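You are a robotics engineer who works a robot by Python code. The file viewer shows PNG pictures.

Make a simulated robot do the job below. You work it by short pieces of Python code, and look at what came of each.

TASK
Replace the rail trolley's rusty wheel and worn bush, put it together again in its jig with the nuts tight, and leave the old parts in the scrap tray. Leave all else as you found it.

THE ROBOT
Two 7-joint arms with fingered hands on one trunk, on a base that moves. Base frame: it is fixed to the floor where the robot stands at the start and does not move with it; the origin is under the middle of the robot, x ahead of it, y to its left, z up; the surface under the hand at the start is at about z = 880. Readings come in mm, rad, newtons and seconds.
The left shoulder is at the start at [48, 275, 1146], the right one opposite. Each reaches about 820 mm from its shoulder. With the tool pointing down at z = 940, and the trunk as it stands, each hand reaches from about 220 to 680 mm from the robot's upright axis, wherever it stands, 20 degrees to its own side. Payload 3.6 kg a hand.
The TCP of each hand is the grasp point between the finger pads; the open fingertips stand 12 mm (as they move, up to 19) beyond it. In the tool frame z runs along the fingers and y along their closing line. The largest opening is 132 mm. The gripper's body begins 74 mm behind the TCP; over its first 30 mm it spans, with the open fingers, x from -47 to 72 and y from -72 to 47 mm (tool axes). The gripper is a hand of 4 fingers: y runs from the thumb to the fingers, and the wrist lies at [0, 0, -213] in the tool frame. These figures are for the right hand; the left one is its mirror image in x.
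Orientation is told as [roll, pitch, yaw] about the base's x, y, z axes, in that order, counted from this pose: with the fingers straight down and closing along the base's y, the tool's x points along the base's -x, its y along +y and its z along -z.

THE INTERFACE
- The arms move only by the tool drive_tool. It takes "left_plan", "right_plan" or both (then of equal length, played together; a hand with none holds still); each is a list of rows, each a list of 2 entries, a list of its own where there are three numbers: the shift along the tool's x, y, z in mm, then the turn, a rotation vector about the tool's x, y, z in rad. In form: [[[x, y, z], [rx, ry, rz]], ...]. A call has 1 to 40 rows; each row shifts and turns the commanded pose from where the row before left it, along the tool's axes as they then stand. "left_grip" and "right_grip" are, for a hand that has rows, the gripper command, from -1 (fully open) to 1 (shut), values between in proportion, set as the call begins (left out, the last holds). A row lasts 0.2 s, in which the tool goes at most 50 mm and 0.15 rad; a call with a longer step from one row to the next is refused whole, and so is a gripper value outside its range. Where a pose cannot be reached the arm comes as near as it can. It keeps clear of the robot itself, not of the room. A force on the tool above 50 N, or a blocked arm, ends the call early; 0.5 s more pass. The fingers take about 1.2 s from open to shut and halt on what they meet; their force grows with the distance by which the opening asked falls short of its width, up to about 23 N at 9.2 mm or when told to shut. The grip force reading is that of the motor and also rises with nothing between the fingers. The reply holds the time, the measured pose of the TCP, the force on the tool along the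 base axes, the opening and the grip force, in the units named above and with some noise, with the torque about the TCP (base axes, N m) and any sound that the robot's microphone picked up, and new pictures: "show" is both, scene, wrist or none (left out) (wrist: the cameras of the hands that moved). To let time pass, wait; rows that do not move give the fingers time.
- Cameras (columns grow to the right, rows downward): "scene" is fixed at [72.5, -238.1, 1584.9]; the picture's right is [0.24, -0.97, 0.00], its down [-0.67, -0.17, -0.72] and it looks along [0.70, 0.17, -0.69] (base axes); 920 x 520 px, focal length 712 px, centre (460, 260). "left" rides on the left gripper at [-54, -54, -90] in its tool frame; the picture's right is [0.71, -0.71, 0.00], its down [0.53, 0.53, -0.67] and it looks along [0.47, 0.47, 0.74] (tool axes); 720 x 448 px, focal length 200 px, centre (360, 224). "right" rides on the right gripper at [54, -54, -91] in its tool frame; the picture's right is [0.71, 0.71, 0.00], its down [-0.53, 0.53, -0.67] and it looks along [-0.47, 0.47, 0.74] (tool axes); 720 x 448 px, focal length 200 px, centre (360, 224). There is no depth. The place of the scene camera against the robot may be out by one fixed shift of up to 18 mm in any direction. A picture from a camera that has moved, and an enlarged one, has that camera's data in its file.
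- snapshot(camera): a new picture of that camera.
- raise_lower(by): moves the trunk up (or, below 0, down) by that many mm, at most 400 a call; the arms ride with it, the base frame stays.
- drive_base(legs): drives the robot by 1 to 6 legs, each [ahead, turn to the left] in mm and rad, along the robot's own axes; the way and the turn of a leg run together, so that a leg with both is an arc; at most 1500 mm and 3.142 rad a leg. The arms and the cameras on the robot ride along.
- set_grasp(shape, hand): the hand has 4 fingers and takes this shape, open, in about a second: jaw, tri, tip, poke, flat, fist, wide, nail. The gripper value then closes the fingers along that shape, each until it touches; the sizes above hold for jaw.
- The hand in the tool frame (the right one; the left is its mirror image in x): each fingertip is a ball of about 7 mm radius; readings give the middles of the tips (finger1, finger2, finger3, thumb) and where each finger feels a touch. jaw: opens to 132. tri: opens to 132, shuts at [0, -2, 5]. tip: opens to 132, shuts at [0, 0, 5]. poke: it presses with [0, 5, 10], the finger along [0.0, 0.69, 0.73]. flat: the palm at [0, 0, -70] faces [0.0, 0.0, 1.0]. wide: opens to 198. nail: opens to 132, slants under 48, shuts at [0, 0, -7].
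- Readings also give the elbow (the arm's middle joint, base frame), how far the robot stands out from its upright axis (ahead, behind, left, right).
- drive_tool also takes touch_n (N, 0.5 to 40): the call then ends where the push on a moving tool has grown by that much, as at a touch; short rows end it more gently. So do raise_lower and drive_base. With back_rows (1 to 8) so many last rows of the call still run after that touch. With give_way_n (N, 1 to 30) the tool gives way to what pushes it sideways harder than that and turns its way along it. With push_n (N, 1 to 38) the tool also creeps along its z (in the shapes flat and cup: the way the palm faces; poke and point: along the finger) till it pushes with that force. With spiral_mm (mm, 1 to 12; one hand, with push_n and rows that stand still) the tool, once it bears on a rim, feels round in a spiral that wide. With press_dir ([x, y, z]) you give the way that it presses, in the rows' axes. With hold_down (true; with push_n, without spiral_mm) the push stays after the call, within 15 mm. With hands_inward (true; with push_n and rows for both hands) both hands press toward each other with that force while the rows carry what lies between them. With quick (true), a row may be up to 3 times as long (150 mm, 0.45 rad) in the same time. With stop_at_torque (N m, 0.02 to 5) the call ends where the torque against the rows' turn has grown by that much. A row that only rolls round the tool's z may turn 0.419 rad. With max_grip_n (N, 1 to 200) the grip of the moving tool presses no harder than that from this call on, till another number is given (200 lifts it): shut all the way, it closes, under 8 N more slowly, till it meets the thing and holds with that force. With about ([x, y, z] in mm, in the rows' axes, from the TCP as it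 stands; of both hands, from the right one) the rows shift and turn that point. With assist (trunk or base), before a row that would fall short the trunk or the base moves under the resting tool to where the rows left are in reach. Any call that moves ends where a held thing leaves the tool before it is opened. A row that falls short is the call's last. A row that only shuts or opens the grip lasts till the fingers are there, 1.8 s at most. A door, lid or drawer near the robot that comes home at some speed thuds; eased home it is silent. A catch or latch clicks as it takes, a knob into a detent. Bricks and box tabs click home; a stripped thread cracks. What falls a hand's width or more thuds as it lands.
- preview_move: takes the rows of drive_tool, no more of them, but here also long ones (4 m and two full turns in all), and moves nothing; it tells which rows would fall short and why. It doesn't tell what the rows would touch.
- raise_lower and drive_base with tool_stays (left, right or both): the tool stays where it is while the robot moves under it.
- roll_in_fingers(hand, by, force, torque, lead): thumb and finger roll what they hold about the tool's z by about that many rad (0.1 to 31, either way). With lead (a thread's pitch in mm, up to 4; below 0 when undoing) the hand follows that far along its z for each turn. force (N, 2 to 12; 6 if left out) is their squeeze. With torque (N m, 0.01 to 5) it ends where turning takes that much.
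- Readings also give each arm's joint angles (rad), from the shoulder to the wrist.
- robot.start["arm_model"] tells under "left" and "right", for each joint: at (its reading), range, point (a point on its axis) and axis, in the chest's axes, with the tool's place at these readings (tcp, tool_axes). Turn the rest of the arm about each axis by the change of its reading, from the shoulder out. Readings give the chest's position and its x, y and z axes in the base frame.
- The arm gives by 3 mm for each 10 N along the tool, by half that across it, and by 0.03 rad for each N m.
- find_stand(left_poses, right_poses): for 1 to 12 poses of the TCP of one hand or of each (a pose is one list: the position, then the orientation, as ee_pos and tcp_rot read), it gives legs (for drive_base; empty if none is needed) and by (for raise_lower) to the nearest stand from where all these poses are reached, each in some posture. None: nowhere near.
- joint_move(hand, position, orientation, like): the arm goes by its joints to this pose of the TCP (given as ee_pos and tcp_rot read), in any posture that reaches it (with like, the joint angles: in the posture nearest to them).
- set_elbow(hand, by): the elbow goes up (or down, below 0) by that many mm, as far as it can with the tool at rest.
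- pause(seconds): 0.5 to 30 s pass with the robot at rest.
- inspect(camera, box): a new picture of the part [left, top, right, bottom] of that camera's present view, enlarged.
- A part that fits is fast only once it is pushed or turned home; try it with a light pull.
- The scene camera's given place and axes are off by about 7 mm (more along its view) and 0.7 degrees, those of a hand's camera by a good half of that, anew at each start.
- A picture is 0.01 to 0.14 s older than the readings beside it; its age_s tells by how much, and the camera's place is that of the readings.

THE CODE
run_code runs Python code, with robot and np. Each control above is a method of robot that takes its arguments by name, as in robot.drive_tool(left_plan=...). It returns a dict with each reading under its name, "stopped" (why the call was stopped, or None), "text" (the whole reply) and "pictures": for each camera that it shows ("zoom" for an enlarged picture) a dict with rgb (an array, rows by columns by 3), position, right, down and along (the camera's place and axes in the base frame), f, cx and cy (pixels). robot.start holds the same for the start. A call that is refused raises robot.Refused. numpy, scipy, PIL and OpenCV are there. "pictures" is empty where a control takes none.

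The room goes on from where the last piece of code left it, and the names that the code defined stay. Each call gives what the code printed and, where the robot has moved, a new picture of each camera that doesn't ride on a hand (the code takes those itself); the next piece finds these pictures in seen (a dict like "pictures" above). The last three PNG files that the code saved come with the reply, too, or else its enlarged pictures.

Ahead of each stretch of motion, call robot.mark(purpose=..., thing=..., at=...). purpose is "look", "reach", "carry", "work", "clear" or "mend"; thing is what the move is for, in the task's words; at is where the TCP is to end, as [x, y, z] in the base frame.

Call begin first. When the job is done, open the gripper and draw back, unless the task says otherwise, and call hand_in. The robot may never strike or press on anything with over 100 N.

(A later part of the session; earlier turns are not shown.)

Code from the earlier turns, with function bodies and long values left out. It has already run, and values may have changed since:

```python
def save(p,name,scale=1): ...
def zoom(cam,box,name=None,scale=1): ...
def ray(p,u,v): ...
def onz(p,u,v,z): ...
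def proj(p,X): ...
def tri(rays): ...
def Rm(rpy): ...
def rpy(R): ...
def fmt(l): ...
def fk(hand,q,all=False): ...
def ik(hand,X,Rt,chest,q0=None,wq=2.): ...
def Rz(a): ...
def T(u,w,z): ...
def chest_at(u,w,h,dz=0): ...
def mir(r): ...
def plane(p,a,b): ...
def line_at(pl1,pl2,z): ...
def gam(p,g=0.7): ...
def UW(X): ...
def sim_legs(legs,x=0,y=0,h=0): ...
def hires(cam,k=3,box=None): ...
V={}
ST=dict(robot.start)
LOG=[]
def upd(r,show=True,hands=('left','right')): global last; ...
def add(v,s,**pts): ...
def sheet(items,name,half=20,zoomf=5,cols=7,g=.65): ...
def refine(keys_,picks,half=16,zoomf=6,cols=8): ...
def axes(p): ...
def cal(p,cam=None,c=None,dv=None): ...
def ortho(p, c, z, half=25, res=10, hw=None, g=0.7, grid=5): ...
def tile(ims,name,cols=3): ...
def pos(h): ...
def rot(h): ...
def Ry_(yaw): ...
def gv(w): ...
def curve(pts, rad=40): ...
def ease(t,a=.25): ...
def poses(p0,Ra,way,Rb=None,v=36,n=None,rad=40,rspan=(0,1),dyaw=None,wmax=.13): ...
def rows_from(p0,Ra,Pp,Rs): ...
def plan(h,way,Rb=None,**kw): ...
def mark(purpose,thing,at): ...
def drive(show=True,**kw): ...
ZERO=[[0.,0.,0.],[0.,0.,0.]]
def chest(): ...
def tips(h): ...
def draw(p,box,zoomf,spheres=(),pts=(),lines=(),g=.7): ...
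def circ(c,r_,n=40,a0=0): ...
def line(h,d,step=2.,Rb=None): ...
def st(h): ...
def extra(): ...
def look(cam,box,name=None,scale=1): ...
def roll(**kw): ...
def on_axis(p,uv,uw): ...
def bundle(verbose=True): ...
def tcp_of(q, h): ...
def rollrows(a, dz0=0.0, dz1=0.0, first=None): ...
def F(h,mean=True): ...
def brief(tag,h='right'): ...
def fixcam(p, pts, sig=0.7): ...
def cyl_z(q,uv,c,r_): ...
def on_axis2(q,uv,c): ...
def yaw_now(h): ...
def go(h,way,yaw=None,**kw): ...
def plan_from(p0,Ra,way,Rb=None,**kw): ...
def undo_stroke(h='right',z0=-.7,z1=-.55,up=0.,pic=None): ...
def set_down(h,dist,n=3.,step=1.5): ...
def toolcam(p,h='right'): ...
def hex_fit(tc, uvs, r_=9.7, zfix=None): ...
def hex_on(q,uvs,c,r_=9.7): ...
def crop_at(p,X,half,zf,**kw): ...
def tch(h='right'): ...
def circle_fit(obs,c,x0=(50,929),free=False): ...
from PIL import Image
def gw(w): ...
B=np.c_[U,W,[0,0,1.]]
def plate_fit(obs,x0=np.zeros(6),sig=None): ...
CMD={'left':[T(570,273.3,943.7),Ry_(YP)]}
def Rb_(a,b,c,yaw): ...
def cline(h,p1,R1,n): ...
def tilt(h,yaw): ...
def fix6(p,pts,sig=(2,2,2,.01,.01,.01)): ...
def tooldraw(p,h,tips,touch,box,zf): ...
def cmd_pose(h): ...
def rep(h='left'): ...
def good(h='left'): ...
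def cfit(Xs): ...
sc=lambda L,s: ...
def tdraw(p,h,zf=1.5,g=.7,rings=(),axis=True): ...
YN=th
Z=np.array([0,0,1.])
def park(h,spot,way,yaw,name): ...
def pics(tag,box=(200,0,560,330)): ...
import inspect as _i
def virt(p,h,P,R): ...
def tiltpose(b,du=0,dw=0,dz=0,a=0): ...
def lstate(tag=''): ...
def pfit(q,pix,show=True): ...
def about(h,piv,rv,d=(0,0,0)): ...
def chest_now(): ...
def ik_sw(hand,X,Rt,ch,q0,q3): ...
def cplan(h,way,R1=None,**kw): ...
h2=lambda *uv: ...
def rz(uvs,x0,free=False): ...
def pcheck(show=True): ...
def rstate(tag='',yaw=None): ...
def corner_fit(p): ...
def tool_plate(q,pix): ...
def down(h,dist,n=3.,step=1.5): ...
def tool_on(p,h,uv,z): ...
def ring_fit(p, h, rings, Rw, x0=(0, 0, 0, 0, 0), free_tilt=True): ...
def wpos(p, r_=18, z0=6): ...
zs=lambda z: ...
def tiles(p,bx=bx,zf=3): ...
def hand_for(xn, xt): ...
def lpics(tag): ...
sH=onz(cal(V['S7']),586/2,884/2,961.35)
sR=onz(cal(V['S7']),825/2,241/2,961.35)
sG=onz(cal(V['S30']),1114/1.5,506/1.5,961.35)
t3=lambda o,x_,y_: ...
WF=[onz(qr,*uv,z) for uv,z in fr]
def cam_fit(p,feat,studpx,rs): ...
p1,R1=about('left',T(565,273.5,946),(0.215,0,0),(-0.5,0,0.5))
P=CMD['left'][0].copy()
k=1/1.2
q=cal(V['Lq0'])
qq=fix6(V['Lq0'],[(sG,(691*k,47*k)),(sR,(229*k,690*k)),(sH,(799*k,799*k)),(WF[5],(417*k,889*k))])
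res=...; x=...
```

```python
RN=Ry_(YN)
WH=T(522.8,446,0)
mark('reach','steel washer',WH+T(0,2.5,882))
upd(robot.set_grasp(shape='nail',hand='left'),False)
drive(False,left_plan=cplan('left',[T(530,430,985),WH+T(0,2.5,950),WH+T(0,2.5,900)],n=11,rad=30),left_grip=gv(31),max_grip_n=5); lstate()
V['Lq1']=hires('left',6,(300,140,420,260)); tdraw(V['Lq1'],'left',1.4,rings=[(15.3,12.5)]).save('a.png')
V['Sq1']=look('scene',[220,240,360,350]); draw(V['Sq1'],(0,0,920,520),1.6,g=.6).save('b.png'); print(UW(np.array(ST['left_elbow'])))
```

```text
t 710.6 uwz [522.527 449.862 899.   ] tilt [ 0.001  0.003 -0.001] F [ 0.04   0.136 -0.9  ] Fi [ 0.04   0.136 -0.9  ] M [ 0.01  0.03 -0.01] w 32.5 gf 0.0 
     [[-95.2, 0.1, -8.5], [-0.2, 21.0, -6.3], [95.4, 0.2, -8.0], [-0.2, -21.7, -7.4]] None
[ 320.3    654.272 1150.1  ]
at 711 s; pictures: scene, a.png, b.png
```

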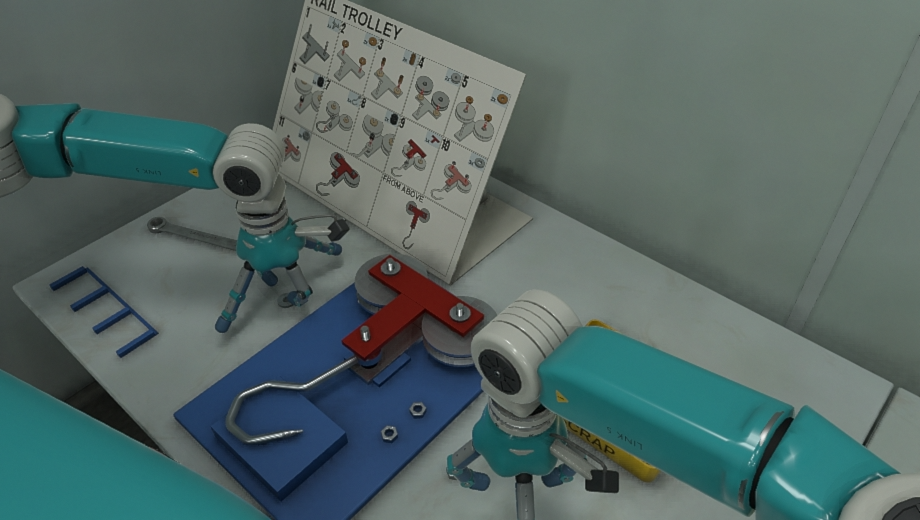

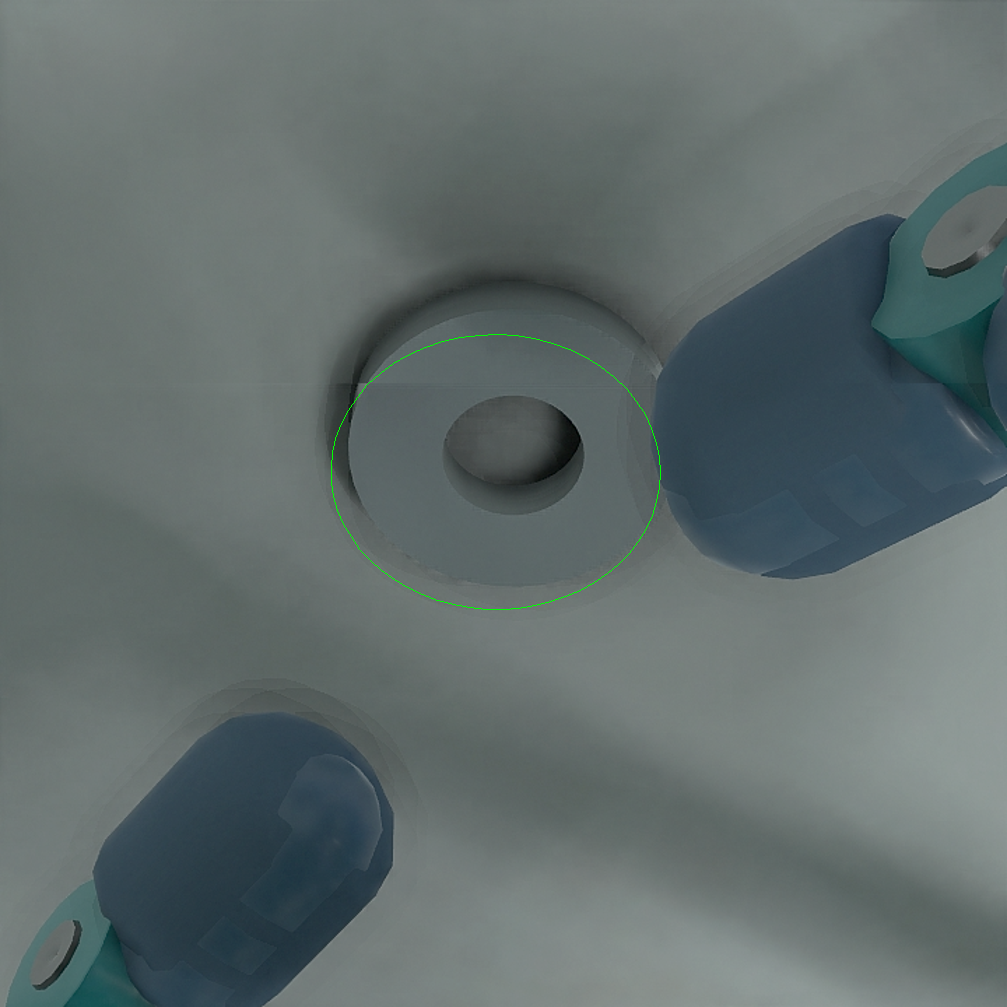

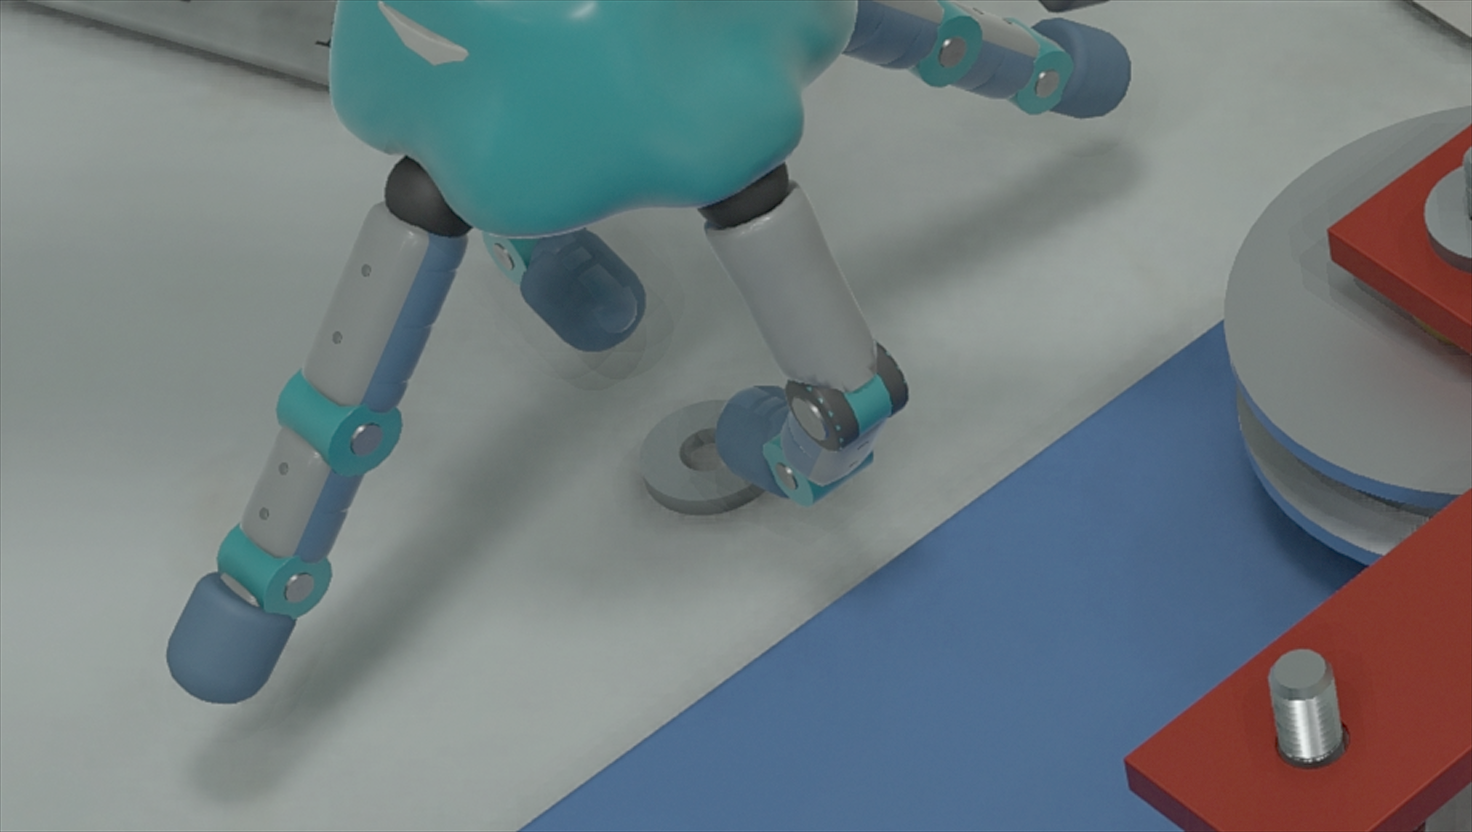

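```python
k=1/1.4
o=B.T@RN@tool_on(V['Lq1'],'left',(513.5*k,453*k),14.8); print(o)
P=CMD['left'][0]+T(np.clip(o[0],-2,2),np.clip(o[1]+1.8,-2.5,2.5),0); P[2]=885.5
drive(False,left_plan=cplan('left',[P],n=3)); lstate()
drive(False,left_plan=[ZERO]*4,push_n=3); lstate()
V['Lq2']=look('left',[300,190,420,265])
drive(False,left_plan=[ZERO]*3,push_n=3,left_grip=gv(10),max_grip_n=4); lstate()
CMD['left'][0]=cmd_pose('left')[0]; print(UW(CMD['left'][0]))
V['Lq3']=look('left',[300,190,420,265])
mark('carry','steel washer',sH*np.array([1,1,0])+Z*953)
drive(False,left_plan=cline('left',CMD['left'][0]+Z*12,RN,2)); lstate()
V['Lq4']=look('left',[300,190,420,265])
Image.fromarray(np.vstack([np.asarray(tdraw(V[k_],'left',1.2,rings=[(-3,12.5),(-3,5.3)])) for k_ in('Lq2','Lq3','Lq4')])).save('a.png')
```

```text
[  1.079  -2.961 -14.8  ]
 t 711.7 uwz [523.418 448.639 885.3  ] tilt [ 0.001  0.004 -0.001] F [ 0.831  0.565 -0.3  ] Fi [ 0.831  0.565 -0.3  ] M [-0.02  0.02 -0.01] w 32.5 gf 0.1 
     [[-95.2, 0.1, -8.5], [-0.2, 21.0, -6.3], [95.4, 0.2, -8.0], [-0.2, -21.7, -7.4]] None
 t 712.8 uwz [523.367 447.473 880.7  ] tilt [ 0.001  0.003 -0.001] F [ 0.036  0.122 -0.08 ] Fi [-0.176 -0.095 -0.5  ] M [ 0.   -0.01  0.02] w 32.5 gf 0.1 
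     [[-95.2, 0.1, -8.5], [-0.2, 21.0, -6.3], [95.4, 0.2, -8.0], [-0.2, -21.7, -7.4]] None
 t 714.9 uwz [522.989 449.43  881.1  ] tilt [-0.001  0.003 -0.001] F [-0.065 -0.32   3.78 ] Fi [ 0.653 -0.784  3.1  ] M [ 0.02  0.05 -0.03] w 18.9 gf 4.1 
     [[-90.0, 0.5, -4.3], [-0.6, 15.5, -7.4], [89.3, -0.2, -3.1], [0.3, -16.5, -7.3]] [[-90.5, -0.7, 1.3], [0.9, 10.9, -2.1], [88.8, -0.1, 1.7], [-0.7, -11.6, -1.8]]
[522.817 448.837 879.476]
 t 715.8 uwz [523.411 448.862 892.4  ] tilt [ 0.001  0.003 -0.001] F [ 0.11  -0.623 -0.8  ] Fi [ 0.11  -0.623 -0.8  ] M [-0.02 -0.03  0.01] w 18.6 gf 4.2 
     [[-86.9, 0.5, -2.3], [-0.6, 15.5, -7.4], [84.1, -0.6, -0.7], [0.3, -16.5, -7.3]] [None, [-0.5, 10.8, -0.7], None, [-0.4, -11.5, -1.4]]
at 716 s; pictures: scene, a.png
```

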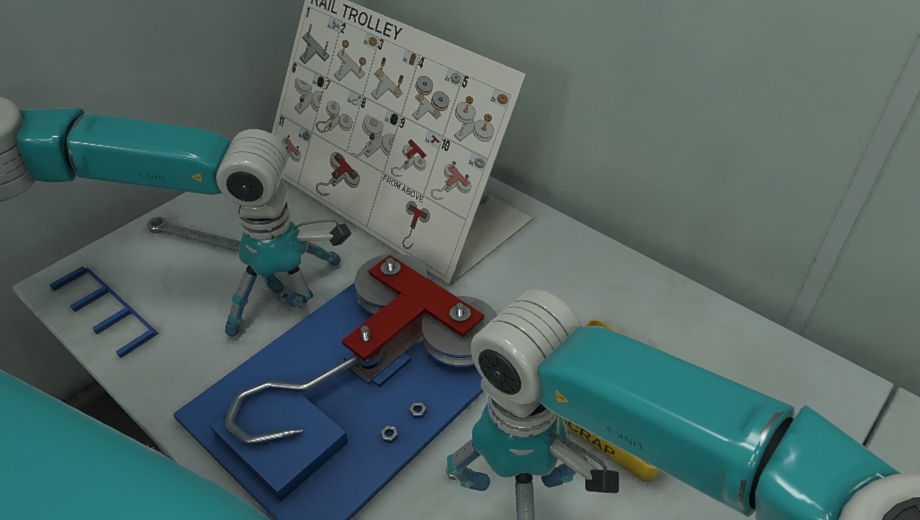

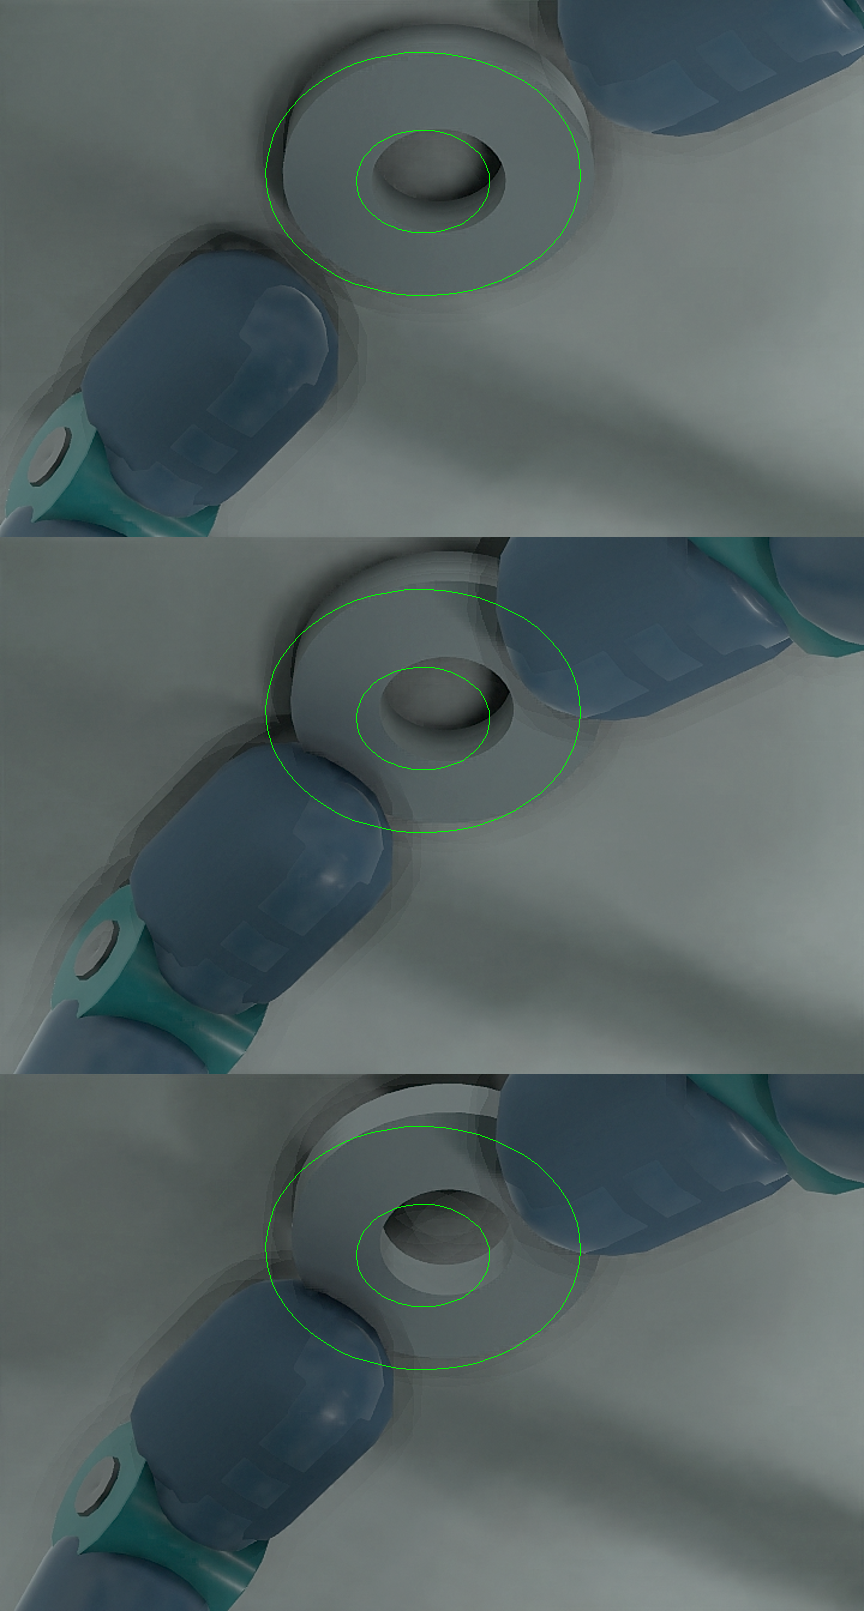

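```python
k=1/1.2
ow=B.T@RN@tool_on(V['Lq4'],'left',(446*k,168*k),-2.1); print(ow)
sHl=onz(cal(V['Lq0']),799/1.2,799/1.2,961.35); print(UW(sHl))
SH=T(516.3,273.4,0)
tg=SH-T(ow[0]+.3,ow[1]+.3,0)
P=CMD['left'][0].copy()
drive(False,left_plan=cplan('left',[P+T(0,-8,82),tg+Z*980,tg+Z*966.5],n=10,rad=14)); lstate()
V['Lq5']=look('left',[300,175,420,250]); tdraw(V['Lq5'],'left',1.8,rings=[(-2,12.5),(-2,5.3),(5.5,4),(22.3,5)]).save('a.png')
V['Sq5']=look('scene',[330,295,400,365]); draw(V['Sq5'],(0,0,920,520),1.6,g=.6,lines=[circ(SH+Z*969,12.5),circ(SH+Z*969,5.3),circ(SH+Z*961.35,4)]).save('b.png')
```

```text
[-0.697 -1.861  2.1  ]
[517.047 272.675 961.35 ]
 t 718.2 uwz [516.627 275.333 966.1  ] tilt [ 0.001  0.004 -0.001] F [-0.15   0.487 -0.8  ] Fi [-0.15   0.487 -0.8  ] M [ 0.01 -0.   -0.04] w 18.6 gf 4.1 
     [[-85.1, -0.1, -0.4], [-0.6, 15.5, -7.4], [82.0, -0.2, 0.5], [0.3, -16.5, -7.3]] [None, [-0.7, 10.7, -1.4], None, [-0.4, -12.5, -0.8]]
at 718 s; pictures: scene, a.png, b.png
```

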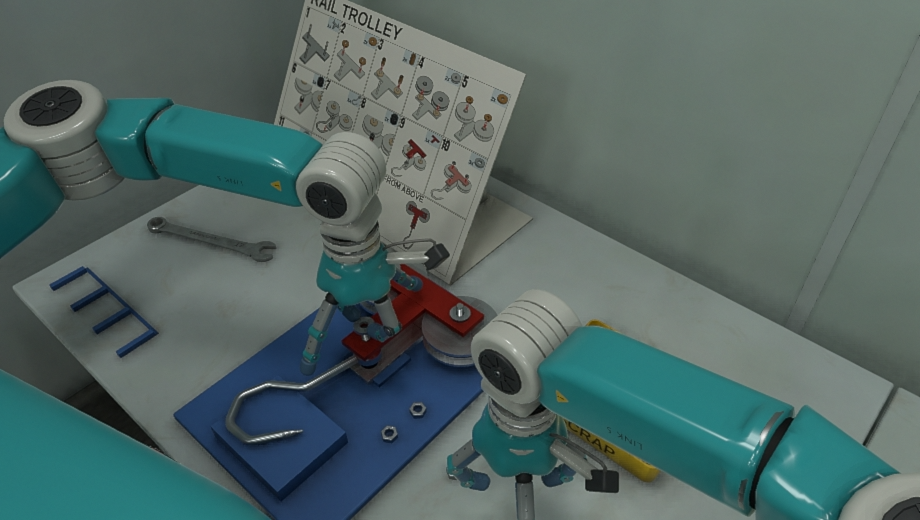

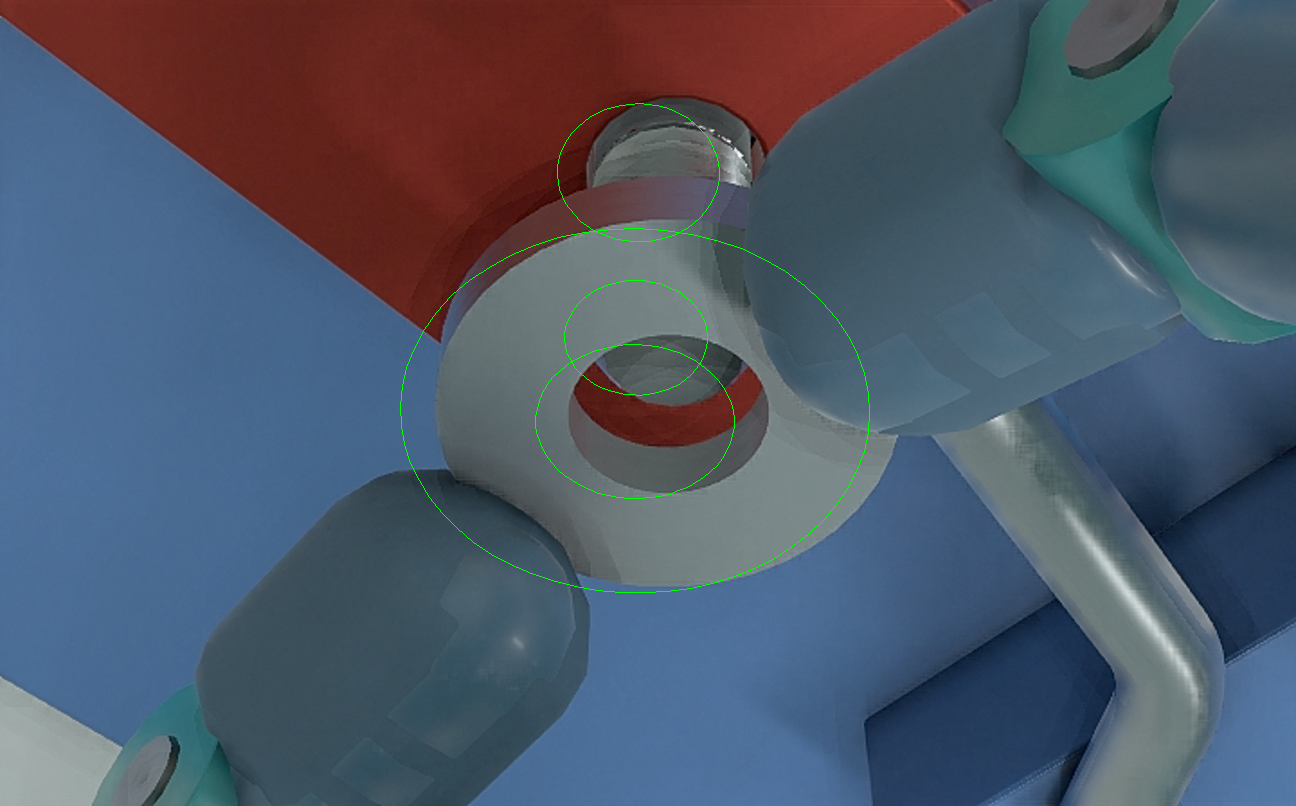

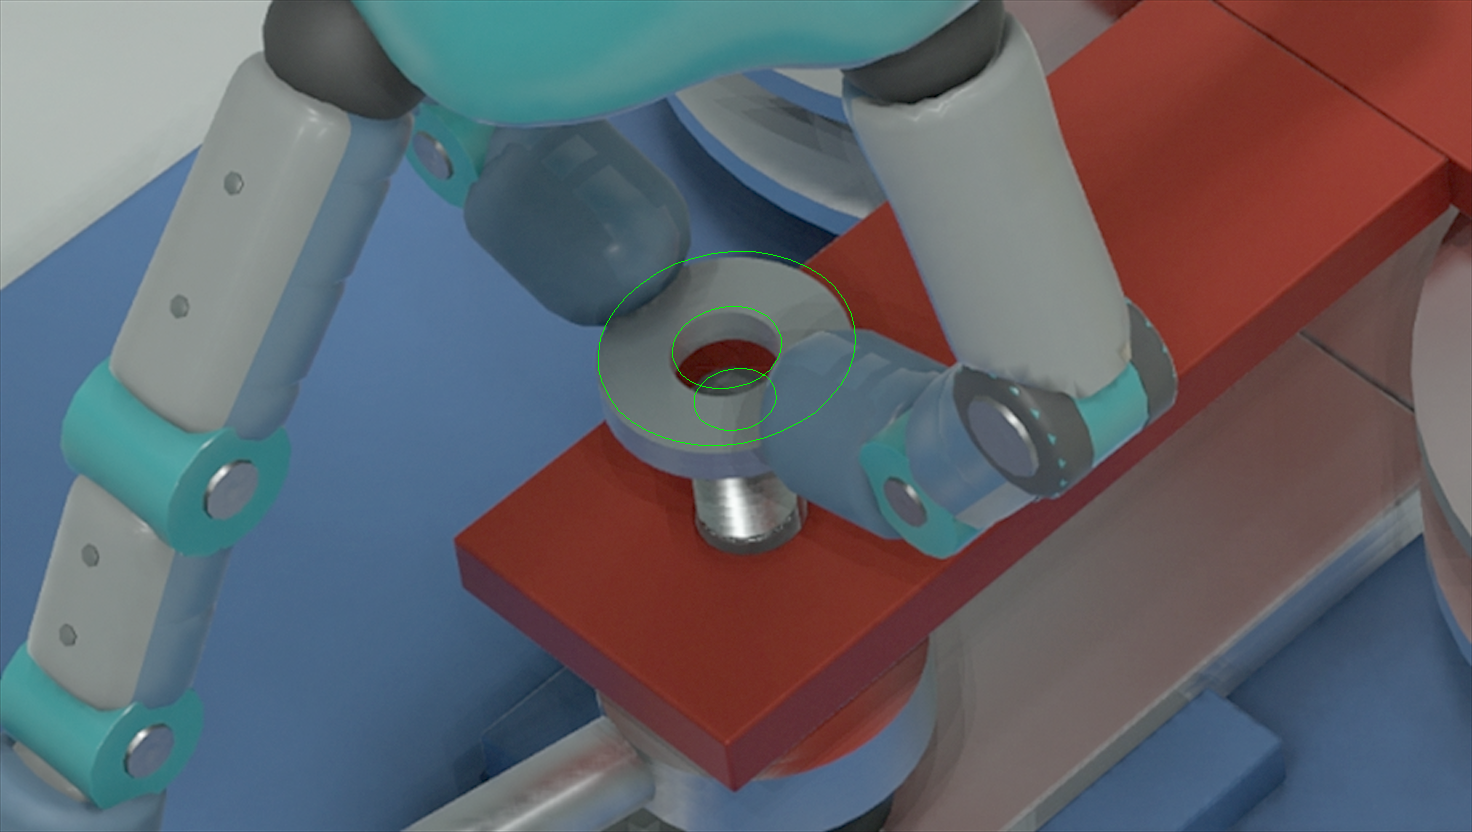

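```python
P=CMD['left'][0].copy()
mark('work','steel washer',np.r_[P[:2],953.5])
drive(False,left_plan=cline('left',np.r_[P[:2],953.8],RN,6),touch_n=2.5); lstate()
if last['stopped']: CMD['left'][0]=cmd_pose('left')[0]
V['Lq6']=look('left',[300,175,420,250]); tdraw(V['Lq6'],'left',1.4).save('a.png')
V['Sq6']=look('scene',[330,295,400,365]); draw(V['Sq6'],(0,0,920,520),1.2,g=.6).save('b.png')
Image.fromarray(np.hstack([np.asarray(ortho(V[k_],(420,285),918,half=110,res=4,hw=90,grid=10,g=.6)) for k_ in('Sall4','Sq0')])).save('c.png')
```

```text
t 719.9 uwz [515.675 274.362 953.3  ] tilt [ 0.001  0.003 -0.001] F [-0.018 -0.806  1.1  ] Fi [-0.018 -0.806  1.1  ] M [-0.03 -0.03  0.01] w 18.4 gf 4.2 
     [[-85.1, -0.1, -0.4], [-0.6, 15.5, -7.4], [82.0, -0.2, 0.5], [0.3, -16.5, -7.3]] [None, [-0.2, 11.3, -0.9], None, [-0.4, -12.2, -1.5]]
at 720 s; pictures: scene, a.png, b.png, c.png
```

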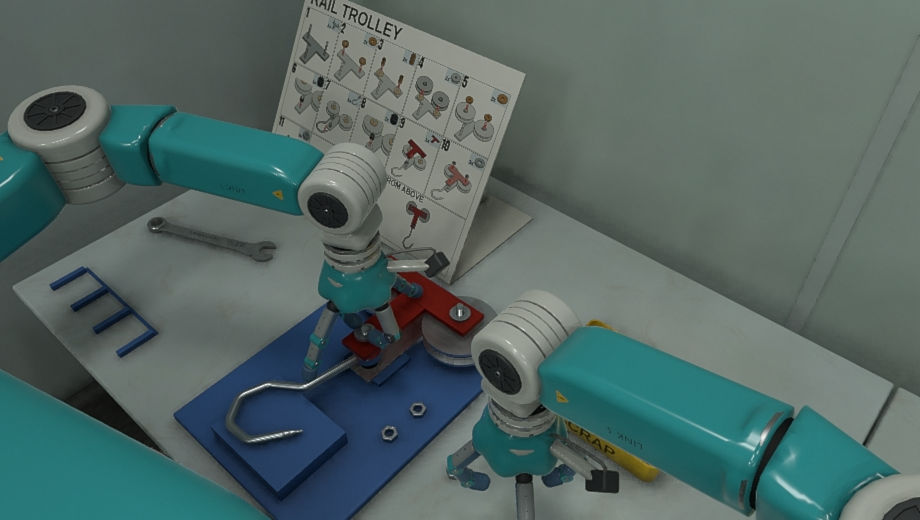

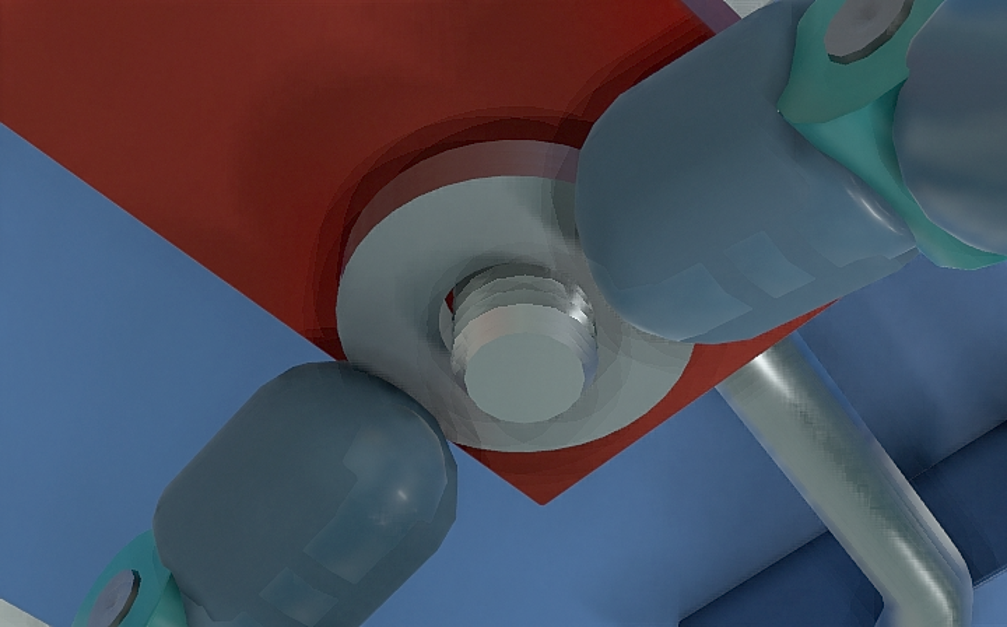

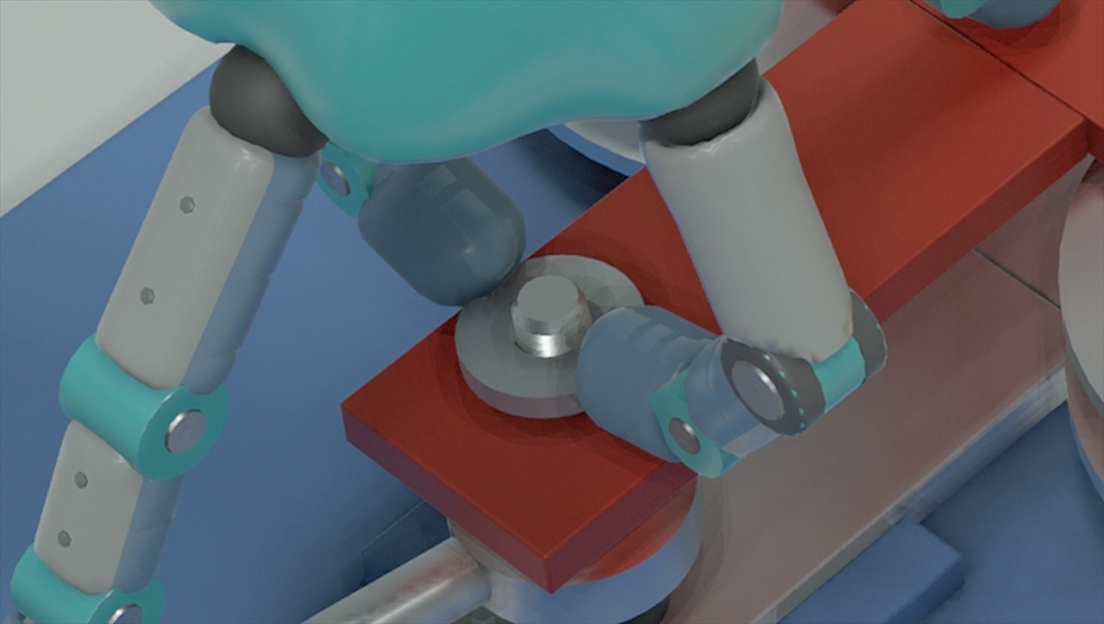

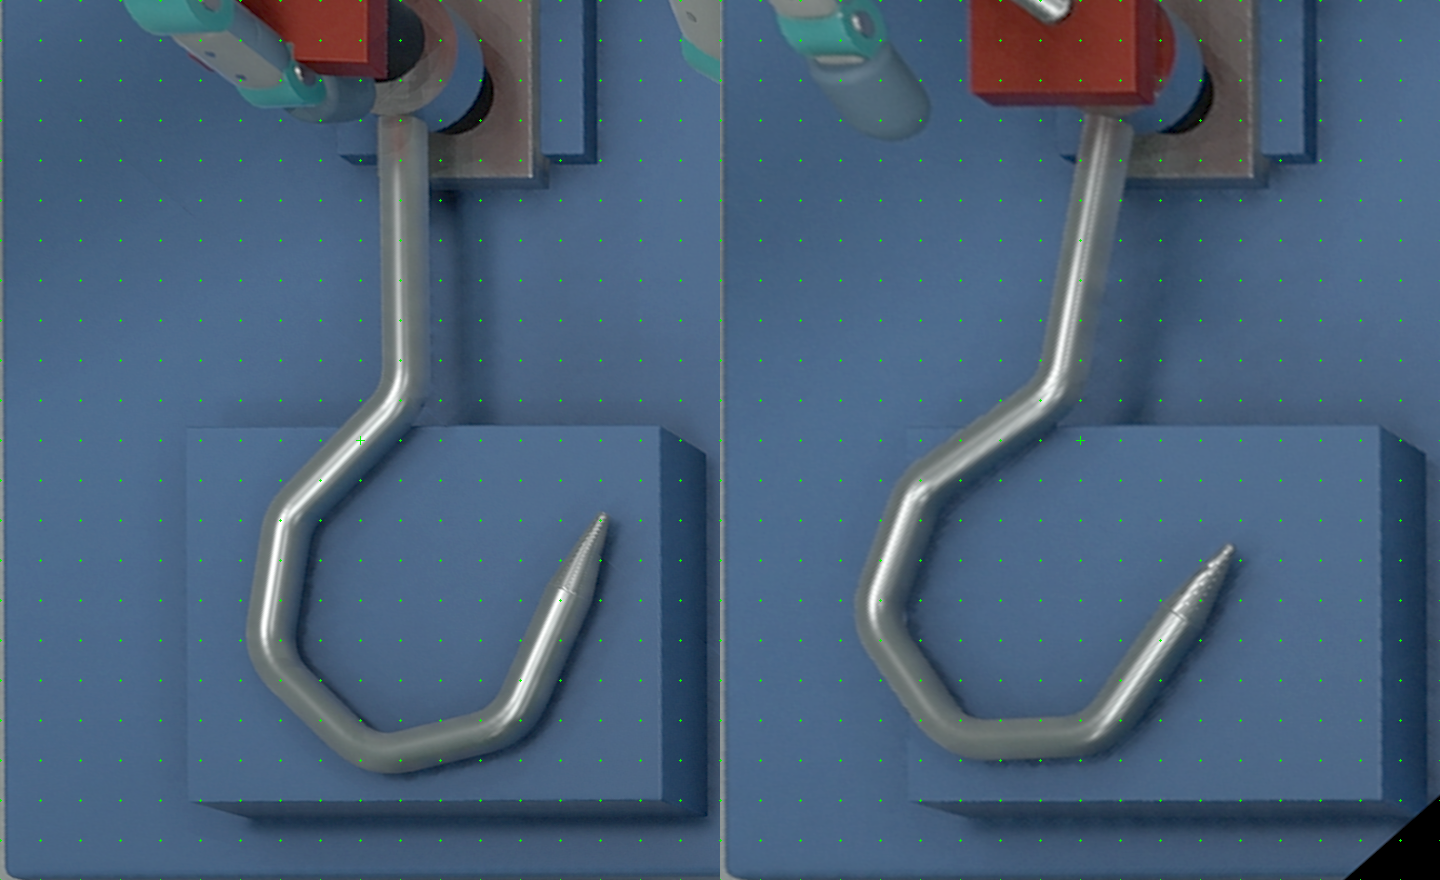

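```python
P=CMD['left'][0].copy()
mark('clear','steel washer',P+Z*25)
drive(False,left_plan=[ZERO]*2+cplan('left',[P+Z*24],n=3),left_grip=gv(28)); lstate()
V['Lq7']=look('left',[300,155,420,230]); tdraw(V['Lq7'],'left',1.2).save('a.png')
HK=T(385,333,915.8)
P,R=CMD['left']
rows=plan_from(P,R,[T(400,328,975),HK+Z*25,HK],R,n=11,rad=25)
pv=robot.preview_move(left_plan=rows+rows_from(HK,R,[HK+T(0,-36,0)],[R])); print(pv['text'][:200])
if pv['text'].startswith('every'):
    mark('mend','hook',HK+T(0,-35.5,0))
    drive(False,left_plan=cplan('left',[T(400,328,975),HK+Z*25,HK+Z*12],n=10,rad=25)); lstate()
    V['Lq8']=hires('left',3,(220,60,500,300)); tdraw(V['Lq8'],'left',1.2).save('b.png')
    V['Sq8']=look('scene',[150,320,400,480]); draw(V['Sq8'],(0,0,920,520),1.5,g=.6).save('c.png')
```

```text
t 721.9 uwz [516.642 274.887 977.4  ] tilt [ 0.001  0.003 -0.001] F [-0.198  0.575  0.8  ] Fi [-0.198  0.575  0.8  ] M [-0.   -0.01 -0.02] w 26.9 gf 0.1 
     [[-95.4, 0.1, -9.0], [-0.3, 19.9, -6.7], [95.3, 0.1, -8.7], [0.4, -19.7, -5.9]] None
every row is in reach
left fingertips at the last pose, as now bent (base frame): [[565.0, 32.0, 925.0], [490.0, 95.0, 923.0], [396.0, 124.0, 926.0], [471.0, 60.0, 922.0]]
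 t 724.4 uwz [385.582 333.83  928.5  ] tilt [ 0.001  0.003 -0.001] F [-0.334  0.615  0.5  ] Fi [-0.334  0.615  0.5  ] M [-0.02 -0.01  0.01] w 26.9 gf 0.1 
     [[-95.4, 0.1, -9.0], [-0.3, 19.9, -6.7], [95.3, 0.1, -8.7], [0.4, -19.7, -5.9]] None
at 724 s; pictures: scene, a.png, b.png, c.png
```

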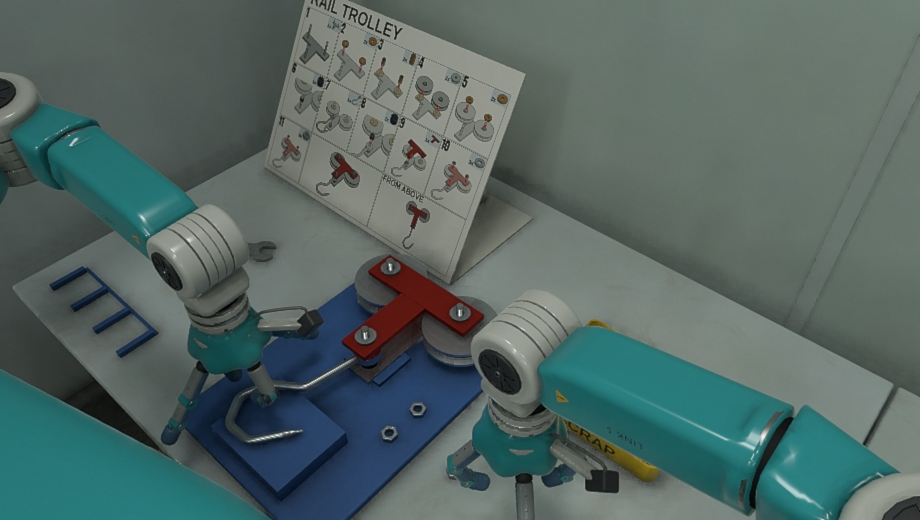

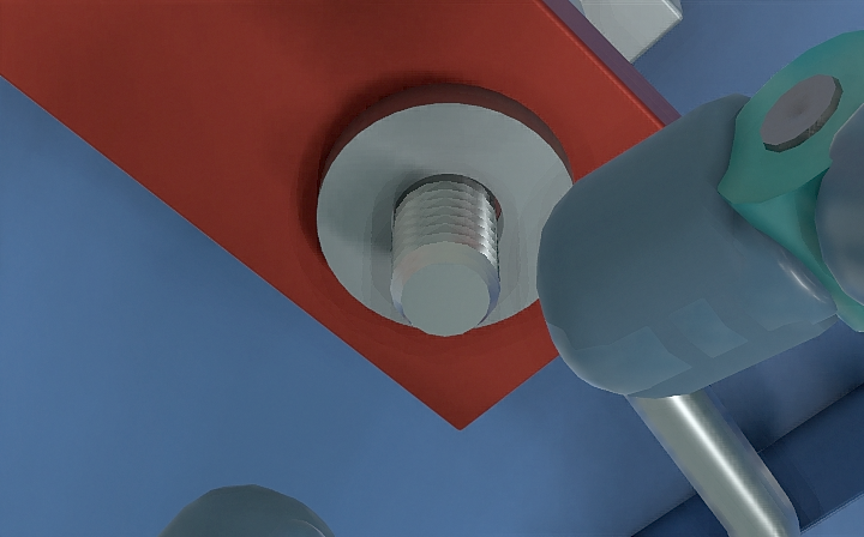

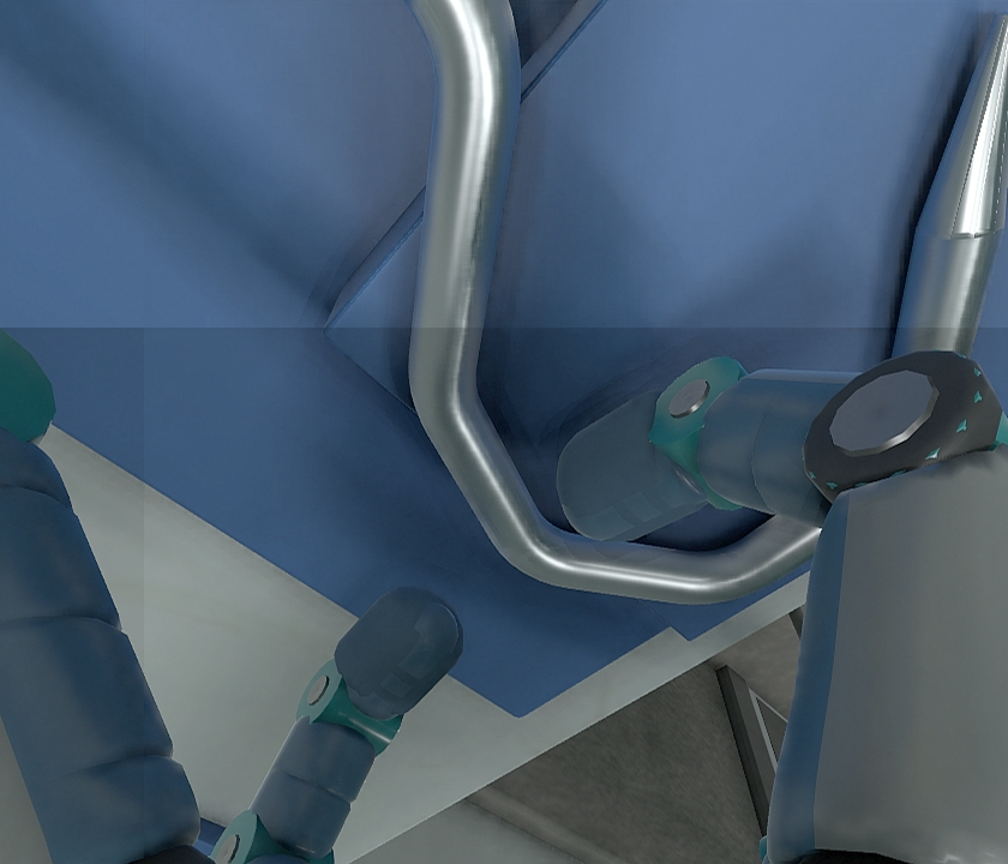

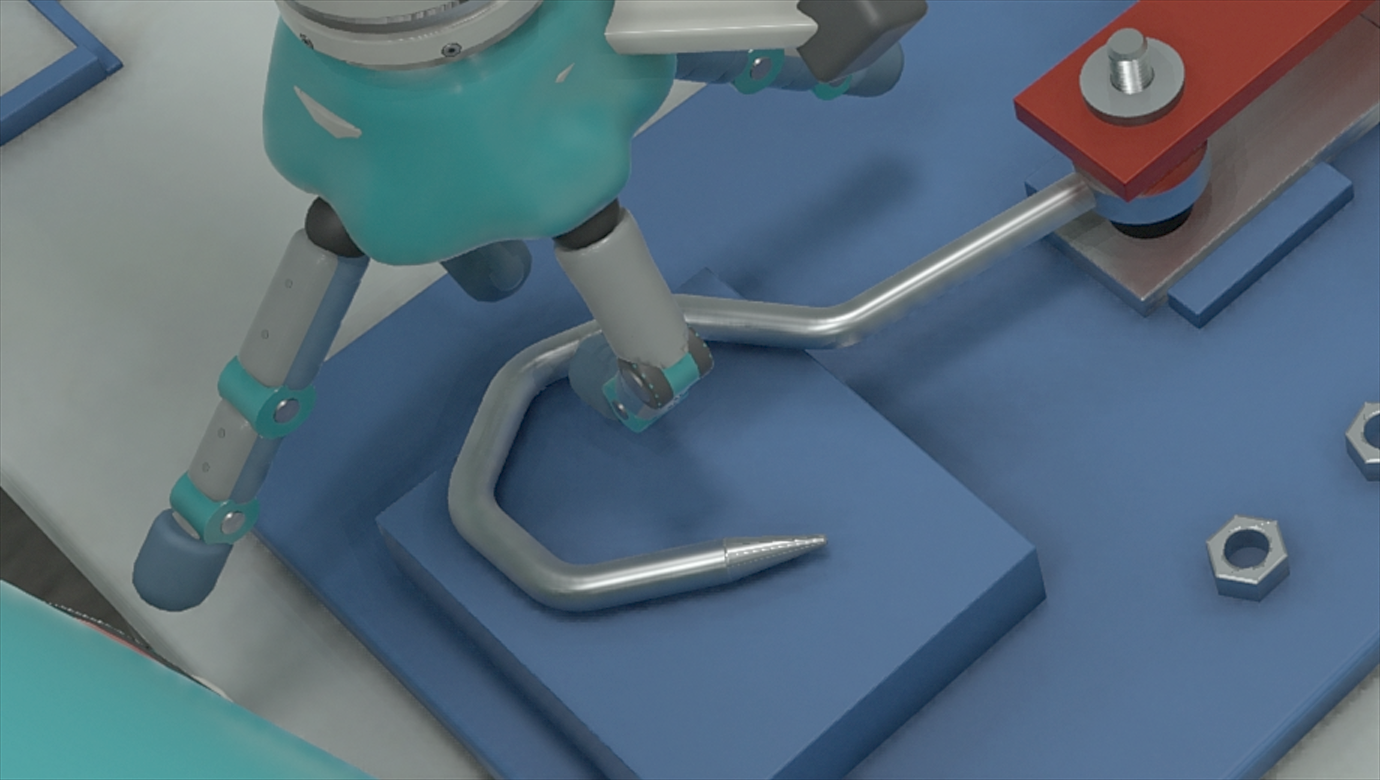

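```python
print(UW(np.array(ST['left_elbow'])))
mark('mend','hook',T(385,297,916))
drive(False,left_plan=cplan('left',[T(385,328,915.6),T(385,296.6,915.6)],n=7,rad=5),touch_n=7); lstate()
if last['stopped']: CMD['left'][0]=cmd_pose('left')[0]
V['Sq9']=look('scene',[200,235,520,500])
P=CMD['left'][0].copy(); LW2=T(440,420,1000)
mark('clear','hook',LW2)
drive(False,left_plan=cplan('left',[P+T(0,5,4),P+T(0,8,60),LW2],n=10,rad=20)); lstate(); print(UW(np.array(ST['left_elbow'])))
V['Sq10']=look('scene',[200,235,520,500])
Image.fromarray(np.hstack([np.asarray(ortho(V[k_],(420,285),918,half=110,res=4,hw=90,grid=10,g=.6)) for k_ in('Sall4','Sq10')])).save('c.png')
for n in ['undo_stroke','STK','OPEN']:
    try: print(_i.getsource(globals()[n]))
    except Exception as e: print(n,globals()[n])
```

```text
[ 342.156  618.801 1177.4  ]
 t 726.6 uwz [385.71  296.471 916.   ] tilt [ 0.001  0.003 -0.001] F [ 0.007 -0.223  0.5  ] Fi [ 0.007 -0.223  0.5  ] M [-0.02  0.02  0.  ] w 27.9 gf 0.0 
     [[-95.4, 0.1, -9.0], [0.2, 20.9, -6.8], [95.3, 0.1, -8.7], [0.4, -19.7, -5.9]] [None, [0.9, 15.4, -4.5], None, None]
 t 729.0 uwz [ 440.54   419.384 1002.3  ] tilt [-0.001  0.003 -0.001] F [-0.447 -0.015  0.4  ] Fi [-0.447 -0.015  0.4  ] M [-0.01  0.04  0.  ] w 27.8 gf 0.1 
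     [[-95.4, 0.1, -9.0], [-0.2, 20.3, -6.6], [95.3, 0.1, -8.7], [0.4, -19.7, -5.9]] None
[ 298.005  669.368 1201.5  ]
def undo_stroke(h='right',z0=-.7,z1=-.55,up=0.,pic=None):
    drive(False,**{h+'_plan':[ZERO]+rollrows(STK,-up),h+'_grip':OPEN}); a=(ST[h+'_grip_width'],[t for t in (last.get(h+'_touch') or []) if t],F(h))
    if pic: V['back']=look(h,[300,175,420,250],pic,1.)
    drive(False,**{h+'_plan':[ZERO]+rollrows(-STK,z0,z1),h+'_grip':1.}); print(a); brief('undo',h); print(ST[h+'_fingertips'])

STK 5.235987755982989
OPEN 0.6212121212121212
at 729 s; pictures: scene, c.png
```

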